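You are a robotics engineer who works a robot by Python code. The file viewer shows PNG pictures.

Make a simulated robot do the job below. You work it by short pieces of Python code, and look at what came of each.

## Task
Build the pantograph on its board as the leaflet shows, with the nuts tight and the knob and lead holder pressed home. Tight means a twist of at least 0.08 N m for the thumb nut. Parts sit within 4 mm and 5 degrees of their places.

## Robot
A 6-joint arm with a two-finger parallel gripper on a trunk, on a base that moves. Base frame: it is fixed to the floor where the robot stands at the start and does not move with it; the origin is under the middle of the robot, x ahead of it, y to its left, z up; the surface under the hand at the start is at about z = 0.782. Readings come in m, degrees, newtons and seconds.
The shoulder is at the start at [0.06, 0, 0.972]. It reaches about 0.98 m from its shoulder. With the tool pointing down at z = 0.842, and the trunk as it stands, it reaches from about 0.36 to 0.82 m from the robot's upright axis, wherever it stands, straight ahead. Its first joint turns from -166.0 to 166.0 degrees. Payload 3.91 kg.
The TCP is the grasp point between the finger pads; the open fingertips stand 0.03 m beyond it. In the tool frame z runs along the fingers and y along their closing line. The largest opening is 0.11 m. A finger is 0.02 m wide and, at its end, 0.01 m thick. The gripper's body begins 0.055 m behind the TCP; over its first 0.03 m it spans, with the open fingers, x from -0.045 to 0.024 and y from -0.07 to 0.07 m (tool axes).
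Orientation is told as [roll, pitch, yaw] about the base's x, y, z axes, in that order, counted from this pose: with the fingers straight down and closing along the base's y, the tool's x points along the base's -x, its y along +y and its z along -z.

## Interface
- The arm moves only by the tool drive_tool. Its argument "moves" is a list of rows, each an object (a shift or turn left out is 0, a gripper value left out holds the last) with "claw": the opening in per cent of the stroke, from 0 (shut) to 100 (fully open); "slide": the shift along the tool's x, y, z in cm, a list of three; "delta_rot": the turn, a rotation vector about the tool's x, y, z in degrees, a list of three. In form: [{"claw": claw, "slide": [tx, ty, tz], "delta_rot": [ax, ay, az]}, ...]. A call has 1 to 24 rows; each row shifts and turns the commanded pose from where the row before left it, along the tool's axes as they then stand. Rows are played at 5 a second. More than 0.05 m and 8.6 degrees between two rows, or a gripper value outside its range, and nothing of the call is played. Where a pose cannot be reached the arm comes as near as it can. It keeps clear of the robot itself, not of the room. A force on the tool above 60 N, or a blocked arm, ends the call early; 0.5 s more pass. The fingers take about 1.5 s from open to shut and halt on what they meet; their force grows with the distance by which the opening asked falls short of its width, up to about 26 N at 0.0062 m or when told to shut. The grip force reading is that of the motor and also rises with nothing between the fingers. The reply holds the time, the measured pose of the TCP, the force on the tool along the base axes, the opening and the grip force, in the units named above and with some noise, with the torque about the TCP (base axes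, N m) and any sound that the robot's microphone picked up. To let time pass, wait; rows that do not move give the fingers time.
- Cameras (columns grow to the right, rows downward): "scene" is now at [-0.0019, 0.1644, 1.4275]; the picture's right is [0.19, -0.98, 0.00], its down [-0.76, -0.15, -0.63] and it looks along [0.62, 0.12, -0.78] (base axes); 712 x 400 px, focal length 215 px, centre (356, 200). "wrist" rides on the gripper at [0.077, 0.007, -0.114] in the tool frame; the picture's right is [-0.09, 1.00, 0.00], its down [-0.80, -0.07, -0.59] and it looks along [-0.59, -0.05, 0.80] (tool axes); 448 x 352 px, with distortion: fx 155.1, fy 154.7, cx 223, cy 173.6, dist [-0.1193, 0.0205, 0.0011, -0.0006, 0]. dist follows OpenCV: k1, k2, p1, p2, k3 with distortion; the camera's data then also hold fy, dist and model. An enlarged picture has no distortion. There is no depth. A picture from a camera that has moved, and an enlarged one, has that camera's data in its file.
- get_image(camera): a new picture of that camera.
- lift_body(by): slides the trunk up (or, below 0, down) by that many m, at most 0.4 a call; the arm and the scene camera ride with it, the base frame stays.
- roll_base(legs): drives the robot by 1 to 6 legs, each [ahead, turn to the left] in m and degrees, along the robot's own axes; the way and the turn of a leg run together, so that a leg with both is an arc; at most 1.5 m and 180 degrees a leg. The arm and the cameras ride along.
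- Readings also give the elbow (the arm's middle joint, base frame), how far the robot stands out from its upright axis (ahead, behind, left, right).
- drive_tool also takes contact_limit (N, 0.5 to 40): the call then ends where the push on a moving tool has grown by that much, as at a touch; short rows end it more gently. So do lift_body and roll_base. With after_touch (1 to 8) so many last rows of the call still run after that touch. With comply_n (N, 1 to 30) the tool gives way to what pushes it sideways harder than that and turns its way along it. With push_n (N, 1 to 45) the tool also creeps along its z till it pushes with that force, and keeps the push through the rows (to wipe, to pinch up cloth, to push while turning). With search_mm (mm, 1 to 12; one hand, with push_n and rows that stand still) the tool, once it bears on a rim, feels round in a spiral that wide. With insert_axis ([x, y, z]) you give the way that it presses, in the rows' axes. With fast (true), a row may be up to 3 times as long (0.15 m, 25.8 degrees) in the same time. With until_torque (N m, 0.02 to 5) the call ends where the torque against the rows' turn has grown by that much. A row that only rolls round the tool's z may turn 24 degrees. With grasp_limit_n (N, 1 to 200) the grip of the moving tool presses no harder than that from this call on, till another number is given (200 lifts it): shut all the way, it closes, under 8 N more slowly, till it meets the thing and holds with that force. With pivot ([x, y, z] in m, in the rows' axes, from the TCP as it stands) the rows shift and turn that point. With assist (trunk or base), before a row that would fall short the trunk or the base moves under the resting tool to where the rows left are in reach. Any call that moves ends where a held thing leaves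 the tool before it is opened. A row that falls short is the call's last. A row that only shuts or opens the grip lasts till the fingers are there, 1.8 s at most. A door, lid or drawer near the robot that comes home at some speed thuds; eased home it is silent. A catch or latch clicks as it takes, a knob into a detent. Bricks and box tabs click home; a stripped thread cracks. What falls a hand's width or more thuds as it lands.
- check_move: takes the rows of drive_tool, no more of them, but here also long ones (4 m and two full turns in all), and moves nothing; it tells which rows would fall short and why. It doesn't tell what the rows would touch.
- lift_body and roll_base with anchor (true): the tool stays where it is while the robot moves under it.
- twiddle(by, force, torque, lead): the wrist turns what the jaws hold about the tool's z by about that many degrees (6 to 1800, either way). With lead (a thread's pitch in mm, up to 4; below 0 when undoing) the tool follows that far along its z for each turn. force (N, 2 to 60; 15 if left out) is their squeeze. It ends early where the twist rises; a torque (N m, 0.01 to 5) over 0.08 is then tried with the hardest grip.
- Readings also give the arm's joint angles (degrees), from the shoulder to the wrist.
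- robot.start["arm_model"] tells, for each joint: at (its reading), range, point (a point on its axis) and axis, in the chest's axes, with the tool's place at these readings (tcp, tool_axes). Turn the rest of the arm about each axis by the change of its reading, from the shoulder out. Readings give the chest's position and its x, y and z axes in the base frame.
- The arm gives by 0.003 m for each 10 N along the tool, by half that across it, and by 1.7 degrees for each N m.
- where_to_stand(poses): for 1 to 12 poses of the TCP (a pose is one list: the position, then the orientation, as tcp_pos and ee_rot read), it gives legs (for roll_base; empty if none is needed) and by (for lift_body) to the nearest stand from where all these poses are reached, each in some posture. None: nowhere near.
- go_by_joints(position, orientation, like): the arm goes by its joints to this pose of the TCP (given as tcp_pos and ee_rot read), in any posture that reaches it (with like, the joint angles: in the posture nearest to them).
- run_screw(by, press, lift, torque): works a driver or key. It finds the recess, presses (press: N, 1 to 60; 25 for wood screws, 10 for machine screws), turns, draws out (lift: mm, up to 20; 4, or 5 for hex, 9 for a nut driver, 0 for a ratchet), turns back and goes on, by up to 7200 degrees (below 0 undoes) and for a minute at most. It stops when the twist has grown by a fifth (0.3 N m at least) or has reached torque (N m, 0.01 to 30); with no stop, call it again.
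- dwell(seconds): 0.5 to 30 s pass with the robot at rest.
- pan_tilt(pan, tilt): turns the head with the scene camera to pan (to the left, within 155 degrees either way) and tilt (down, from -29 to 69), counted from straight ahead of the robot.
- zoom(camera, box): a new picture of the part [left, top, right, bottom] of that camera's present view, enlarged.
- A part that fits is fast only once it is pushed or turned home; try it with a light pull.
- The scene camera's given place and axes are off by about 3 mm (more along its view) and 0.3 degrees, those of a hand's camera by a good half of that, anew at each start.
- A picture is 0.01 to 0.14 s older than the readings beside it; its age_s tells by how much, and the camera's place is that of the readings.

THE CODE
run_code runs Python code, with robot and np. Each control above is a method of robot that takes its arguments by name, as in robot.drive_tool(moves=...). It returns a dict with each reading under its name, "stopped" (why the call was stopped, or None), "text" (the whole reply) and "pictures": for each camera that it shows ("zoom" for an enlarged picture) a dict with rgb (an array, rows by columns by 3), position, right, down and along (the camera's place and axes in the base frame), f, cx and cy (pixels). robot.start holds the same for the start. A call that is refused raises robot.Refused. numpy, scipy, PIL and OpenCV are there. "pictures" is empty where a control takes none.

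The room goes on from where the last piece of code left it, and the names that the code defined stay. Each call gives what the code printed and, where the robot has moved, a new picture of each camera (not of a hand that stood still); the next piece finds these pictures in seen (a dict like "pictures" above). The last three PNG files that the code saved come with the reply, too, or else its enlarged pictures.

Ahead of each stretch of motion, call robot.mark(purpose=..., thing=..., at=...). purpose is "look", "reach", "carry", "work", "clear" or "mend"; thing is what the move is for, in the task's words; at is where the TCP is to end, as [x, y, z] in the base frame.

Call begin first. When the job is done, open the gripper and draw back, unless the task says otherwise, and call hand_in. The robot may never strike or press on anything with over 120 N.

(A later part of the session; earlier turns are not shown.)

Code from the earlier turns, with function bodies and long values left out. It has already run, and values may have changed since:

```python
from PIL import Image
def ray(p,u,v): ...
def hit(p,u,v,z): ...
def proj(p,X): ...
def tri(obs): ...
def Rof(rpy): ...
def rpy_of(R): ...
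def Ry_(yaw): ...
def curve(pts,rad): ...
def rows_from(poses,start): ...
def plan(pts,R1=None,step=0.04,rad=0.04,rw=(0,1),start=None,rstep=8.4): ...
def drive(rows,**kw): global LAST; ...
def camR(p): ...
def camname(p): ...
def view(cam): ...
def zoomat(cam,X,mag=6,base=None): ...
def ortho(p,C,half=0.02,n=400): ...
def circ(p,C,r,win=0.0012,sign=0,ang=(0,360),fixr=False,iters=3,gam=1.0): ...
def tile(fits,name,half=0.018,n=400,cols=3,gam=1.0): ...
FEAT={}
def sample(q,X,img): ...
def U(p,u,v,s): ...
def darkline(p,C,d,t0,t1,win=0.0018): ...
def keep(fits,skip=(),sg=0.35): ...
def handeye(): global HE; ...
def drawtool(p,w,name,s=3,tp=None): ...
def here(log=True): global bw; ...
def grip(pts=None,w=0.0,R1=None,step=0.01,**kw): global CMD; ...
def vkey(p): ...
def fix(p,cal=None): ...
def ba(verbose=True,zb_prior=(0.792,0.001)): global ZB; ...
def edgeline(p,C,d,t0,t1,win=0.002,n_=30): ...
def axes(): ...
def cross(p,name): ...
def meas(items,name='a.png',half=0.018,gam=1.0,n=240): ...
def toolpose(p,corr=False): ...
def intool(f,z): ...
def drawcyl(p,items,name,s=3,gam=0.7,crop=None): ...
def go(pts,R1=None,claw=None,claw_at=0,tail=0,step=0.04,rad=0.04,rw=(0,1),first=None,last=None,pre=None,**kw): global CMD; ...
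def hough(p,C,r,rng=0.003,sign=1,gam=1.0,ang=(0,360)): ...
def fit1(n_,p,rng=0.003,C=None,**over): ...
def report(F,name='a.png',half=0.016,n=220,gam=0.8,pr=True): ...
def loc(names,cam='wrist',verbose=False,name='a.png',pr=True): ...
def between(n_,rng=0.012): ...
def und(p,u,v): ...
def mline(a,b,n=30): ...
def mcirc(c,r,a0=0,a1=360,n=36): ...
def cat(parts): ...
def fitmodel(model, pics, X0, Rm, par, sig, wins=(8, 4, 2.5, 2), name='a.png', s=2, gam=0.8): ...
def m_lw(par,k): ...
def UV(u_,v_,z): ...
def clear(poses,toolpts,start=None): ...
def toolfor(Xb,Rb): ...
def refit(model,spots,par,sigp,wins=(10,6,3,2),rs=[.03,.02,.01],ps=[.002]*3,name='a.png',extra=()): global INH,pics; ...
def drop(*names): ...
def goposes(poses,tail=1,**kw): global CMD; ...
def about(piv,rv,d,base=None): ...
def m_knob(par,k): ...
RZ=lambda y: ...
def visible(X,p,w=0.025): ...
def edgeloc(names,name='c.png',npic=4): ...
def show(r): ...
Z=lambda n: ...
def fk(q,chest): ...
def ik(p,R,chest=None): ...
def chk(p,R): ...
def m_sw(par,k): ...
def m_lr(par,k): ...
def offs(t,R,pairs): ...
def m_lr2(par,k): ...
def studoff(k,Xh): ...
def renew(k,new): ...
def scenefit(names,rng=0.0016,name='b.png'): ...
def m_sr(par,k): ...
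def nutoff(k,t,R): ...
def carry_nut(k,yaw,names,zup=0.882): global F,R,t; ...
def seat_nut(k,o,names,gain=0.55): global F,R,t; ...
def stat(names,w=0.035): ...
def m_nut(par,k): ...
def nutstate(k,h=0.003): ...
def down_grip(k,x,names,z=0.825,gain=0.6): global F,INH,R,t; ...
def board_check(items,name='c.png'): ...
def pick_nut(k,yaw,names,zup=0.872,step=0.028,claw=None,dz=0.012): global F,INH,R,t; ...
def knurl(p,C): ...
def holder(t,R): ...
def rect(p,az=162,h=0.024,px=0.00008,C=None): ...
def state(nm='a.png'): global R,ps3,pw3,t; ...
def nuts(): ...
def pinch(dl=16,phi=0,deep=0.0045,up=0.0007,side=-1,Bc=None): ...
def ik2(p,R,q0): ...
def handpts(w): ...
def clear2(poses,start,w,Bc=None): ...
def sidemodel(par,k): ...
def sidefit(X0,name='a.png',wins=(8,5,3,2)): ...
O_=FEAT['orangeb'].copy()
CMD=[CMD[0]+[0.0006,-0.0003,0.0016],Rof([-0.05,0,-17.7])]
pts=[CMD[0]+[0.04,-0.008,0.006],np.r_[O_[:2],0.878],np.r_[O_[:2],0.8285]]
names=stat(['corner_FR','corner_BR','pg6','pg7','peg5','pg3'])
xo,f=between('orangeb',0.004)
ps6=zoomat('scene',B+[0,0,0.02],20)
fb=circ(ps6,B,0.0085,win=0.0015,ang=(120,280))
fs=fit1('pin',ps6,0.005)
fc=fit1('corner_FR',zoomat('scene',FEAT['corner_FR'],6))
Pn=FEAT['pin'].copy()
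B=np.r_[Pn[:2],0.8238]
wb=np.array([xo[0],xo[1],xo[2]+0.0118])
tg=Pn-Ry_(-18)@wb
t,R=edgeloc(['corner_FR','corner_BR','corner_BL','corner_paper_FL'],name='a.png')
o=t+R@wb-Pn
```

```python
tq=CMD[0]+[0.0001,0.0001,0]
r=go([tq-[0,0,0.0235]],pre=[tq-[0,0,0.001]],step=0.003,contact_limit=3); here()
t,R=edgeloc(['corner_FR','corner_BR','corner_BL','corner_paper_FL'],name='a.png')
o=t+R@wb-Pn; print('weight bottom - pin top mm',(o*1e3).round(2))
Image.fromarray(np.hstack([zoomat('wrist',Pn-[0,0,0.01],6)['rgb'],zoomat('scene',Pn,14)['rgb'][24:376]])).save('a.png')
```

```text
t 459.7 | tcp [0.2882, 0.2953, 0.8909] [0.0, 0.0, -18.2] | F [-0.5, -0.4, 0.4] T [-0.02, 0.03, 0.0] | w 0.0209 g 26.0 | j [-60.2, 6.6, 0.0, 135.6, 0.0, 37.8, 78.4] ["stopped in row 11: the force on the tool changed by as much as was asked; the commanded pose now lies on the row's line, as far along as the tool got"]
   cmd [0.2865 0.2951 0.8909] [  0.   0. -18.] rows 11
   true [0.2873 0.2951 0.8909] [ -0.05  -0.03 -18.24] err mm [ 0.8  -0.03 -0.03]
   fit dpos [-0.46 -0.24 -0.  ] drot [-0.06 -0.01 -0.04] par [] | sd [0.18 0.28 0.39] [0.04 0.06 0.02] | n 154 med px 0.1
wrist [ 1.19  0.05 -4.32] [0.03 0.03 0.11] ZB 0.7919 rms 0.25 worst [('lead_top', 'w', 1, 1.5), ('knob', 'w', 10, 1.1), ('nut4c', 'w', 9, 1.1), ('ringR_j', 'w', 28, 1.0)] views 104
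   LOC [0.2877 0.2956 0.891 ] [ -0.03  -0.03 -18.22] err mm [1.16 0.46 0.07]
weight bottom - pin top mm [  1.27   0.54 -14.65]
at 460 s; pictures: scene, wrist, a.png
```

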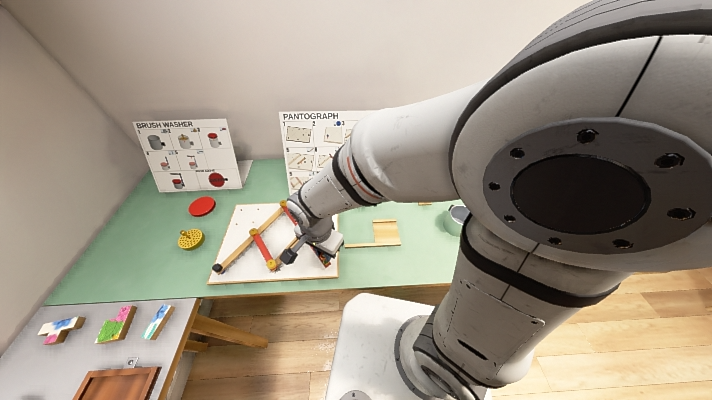

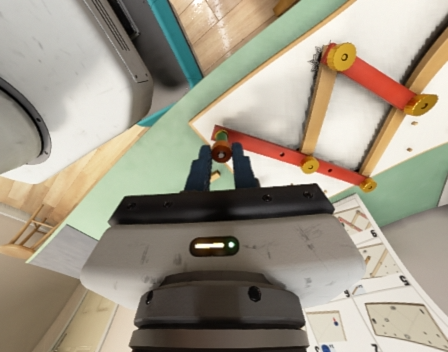

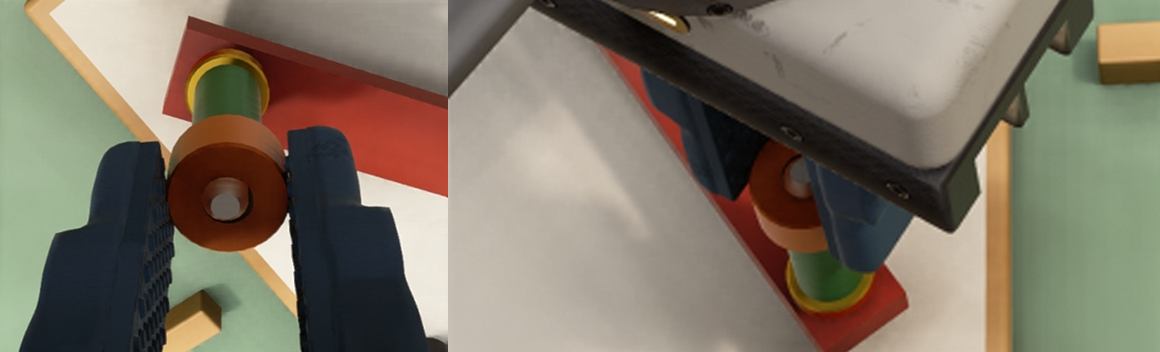

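```python
robot.mark(purpose='clear',thing='orange weight',at=[0.40,0.19,0.98])
grip(w=0.040)
go([CMD[0]+[0,0,0.06],[0.40,0.19,0.98]],step=0.035,rad=0.03,tail=1); here()
zz=zoomat('scene',[0.34,0.46,0.81],4.6); Image.fromarray(zz['rgb']).resize((1424,800),Image.LANCZOS).save('a.png')
zl=robot.zoom(camera='scene',box=[338,165,402,199])['pictures']['zoom']; Image.fromarray(zl['rgb']).resize((1424,800),Image.LANCZOS).save('b.png')
fc=[fit1(k_,zoomat('scene',FEAT[k_],6)) for k_ in('corner_FR','corner_BR','corner_BL','corner_paper_FL')]
print('board corners moved mm',[((f['C']-FEAT[f['n']])[:2]*1e3).round(2) for f in fc])
marks={'nutJ':(0.3386,0.5475),'nutA':(0.4641,0.4983),'nutR':(0.3752,0.3973),'nutT':(0.2494,0.4463),'knobtop':(0.2127,0.5966),'pin':(0.2862,0.2959)}
for k_,m in marks.items():
    g_=fit1(k_,zoomat('scene',FEAT[k_],6),0.003); s_=f"{k_} off its mark mm {((g_['C'][:2]-m)*1e3).round(2)} res {g_['res']*1e3:.3f}"
    try:
        f=fit1(k_,zoomat('wrist',FEAT[k_],6),0.005); X,e=tri([(fix(f['p']),*f['uv']),(fix(g_['p']),*g_['uv'])]); s_+=f" | tri {X} {e}"
    except Exception as e: pass
    print(s_)
ims=[zoomat('scene',FEAT[k_]-[0,0,0.02],20)['rgb'][:,156:556] for k_ in marks]
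Image.fromarray(np.vstack([np.hstack(ims[:3]),np.hstack(ims[3:])])).save('c.png')
```

```text
t 460.4 | tcp [0.2882, 0.2953, 0.8907] [0.0, 0.0, -18.2] | F [0.1, -0.3, 0.2] T [0.02, -0.03, -0.02] | w 0.04 g 0.1 | j [-60.2, 6.6, 0.0, 135.6, 0.0, 37.8, 78.4] ['mean force: [-0.05, -0.16, -0.04]']
t 462.6 | tcp [0.4004, 0.189, 0.9795] [0.0, 0.0, -18.2] | F [0.2, -0.3, -1.6] T [0.01, -0.01, 0.01] | w 0.04 g 0.1 | j [-33.9, -2.8, 0.0, 128.9, 0.1, 53.9, 52.1] []
   cmd [0.4  0.19 0.98] [  0.   0. -18.] rows 9
   true [0.401  0.1887 0.9804] [  0.01   0.04 -18.19] err mm [ 0.95 -1.26  0.36]
board corners moved mm [array([ 0.06, -0.07]), array([ 0.26, -0.12]), array([0.12, 0.01]), array([0.04, 0.05])]
nutJ off its mark mm [-0.76  0.03] res 0.050
nutA off its mark mm [-0.56  0.18] res 0.052 | tri [0.4649 0.4997 0.8291] [0.1, 0.1]
nutR off its mark mm [-0.35 -0.57] res 0.050 | tri [0.3757 0.3972 0.8294] [0.24, 0.24]
nutT off its mark mm [0.17 0.3 ] res 0.033
knobtop off its mark mm [-0.29  0.34] res 0.133
pin off its mark mm [ 0.71 -0.47] res 0.062 | tri [0.2871 0.2951 0.8698] [0.44, 0.44]
at 463 s; pictures: scene, wrist, a.png, b.png, c.png
```

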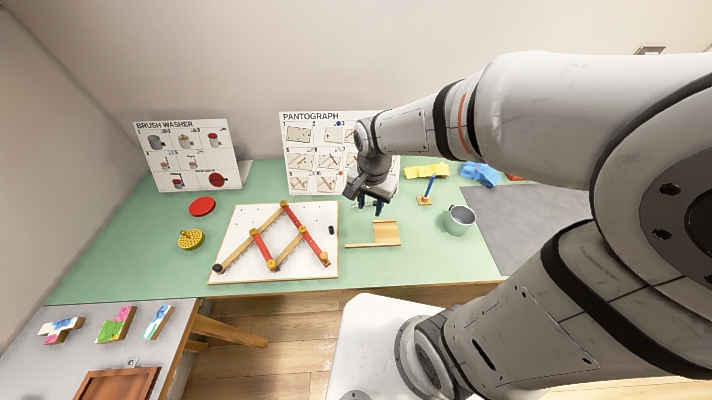

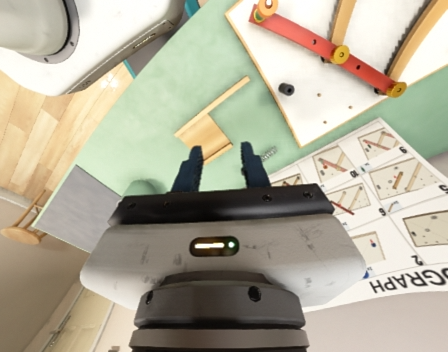

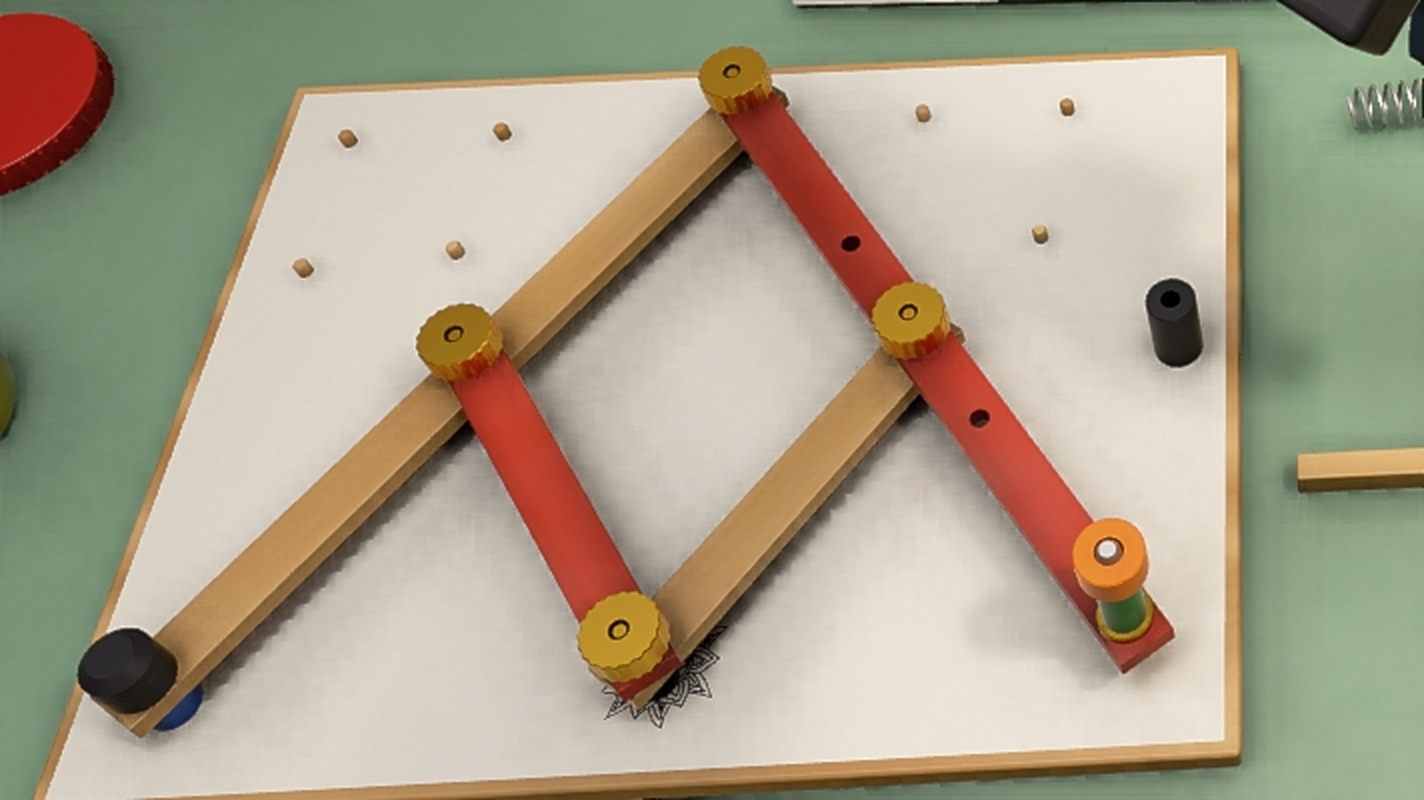

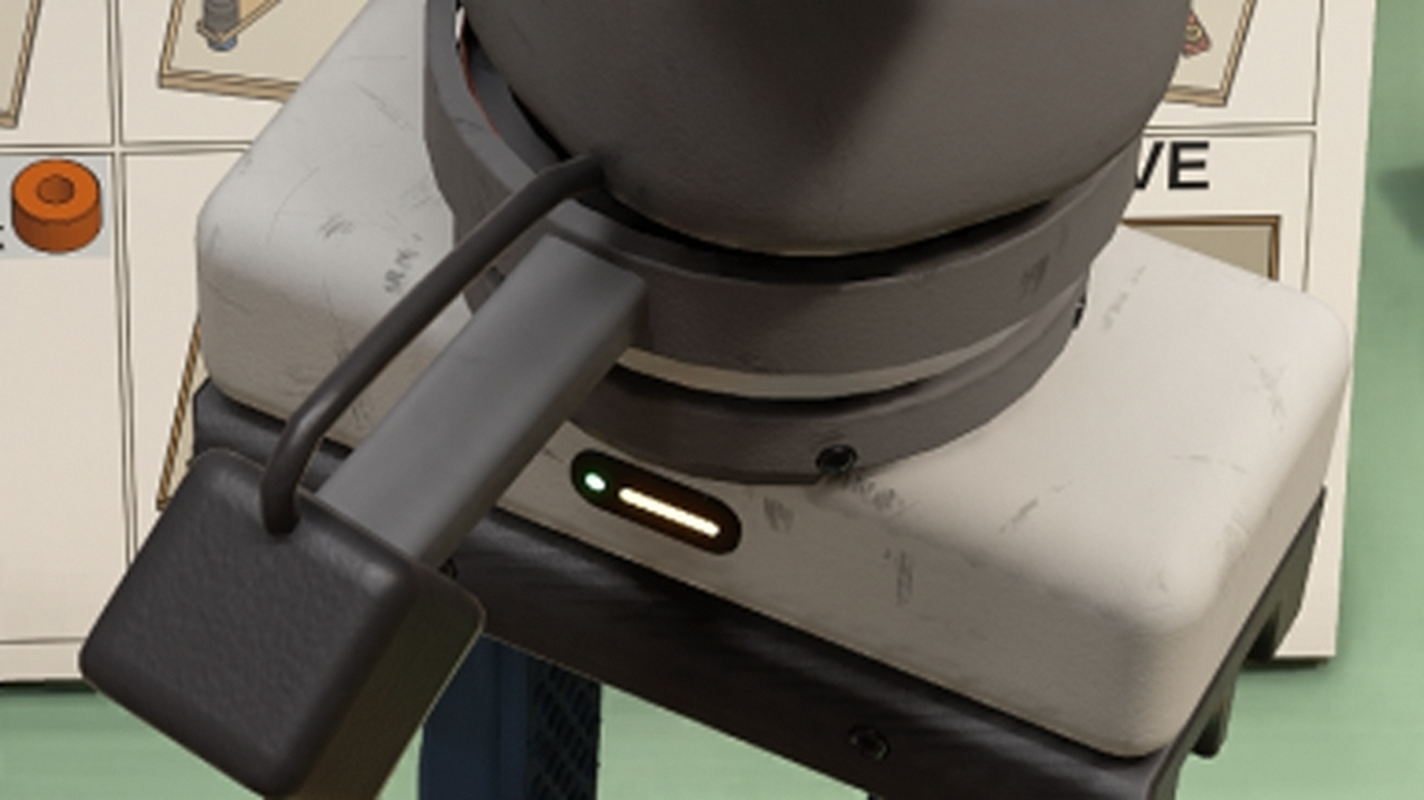

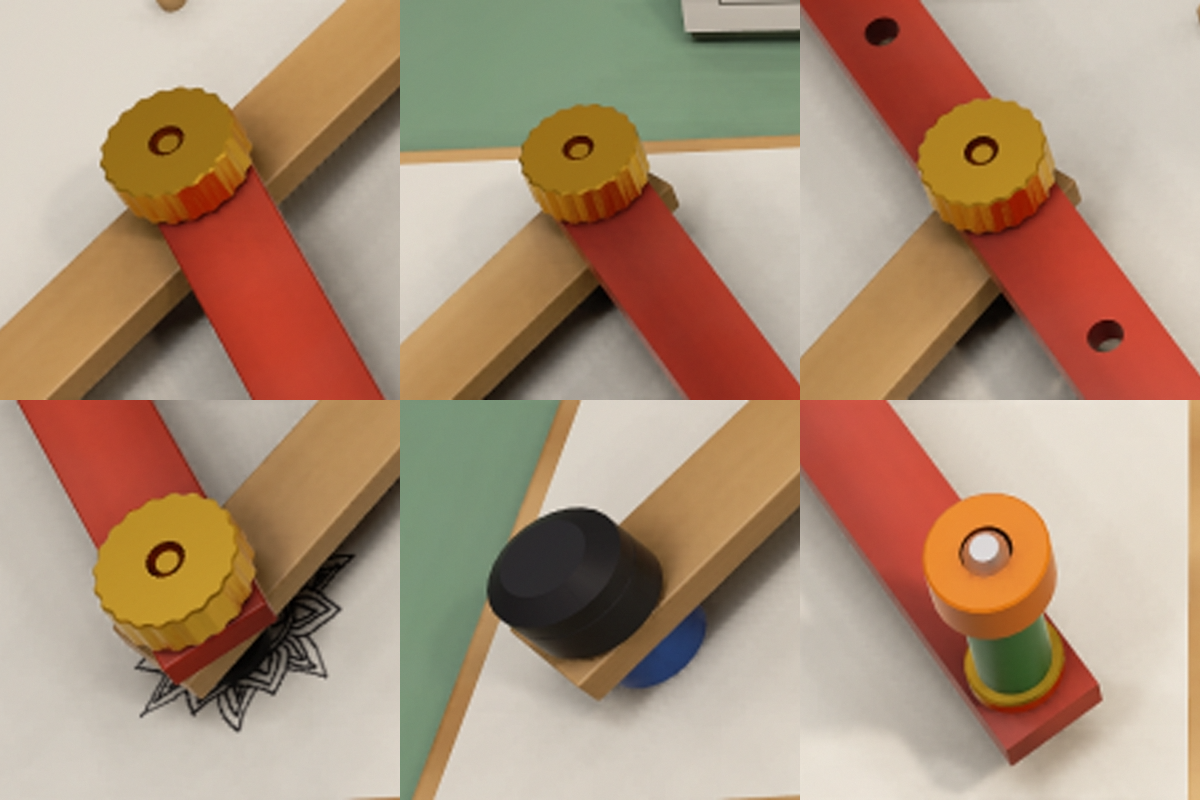

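Request:
hand_in()

```text
Handed in.
```

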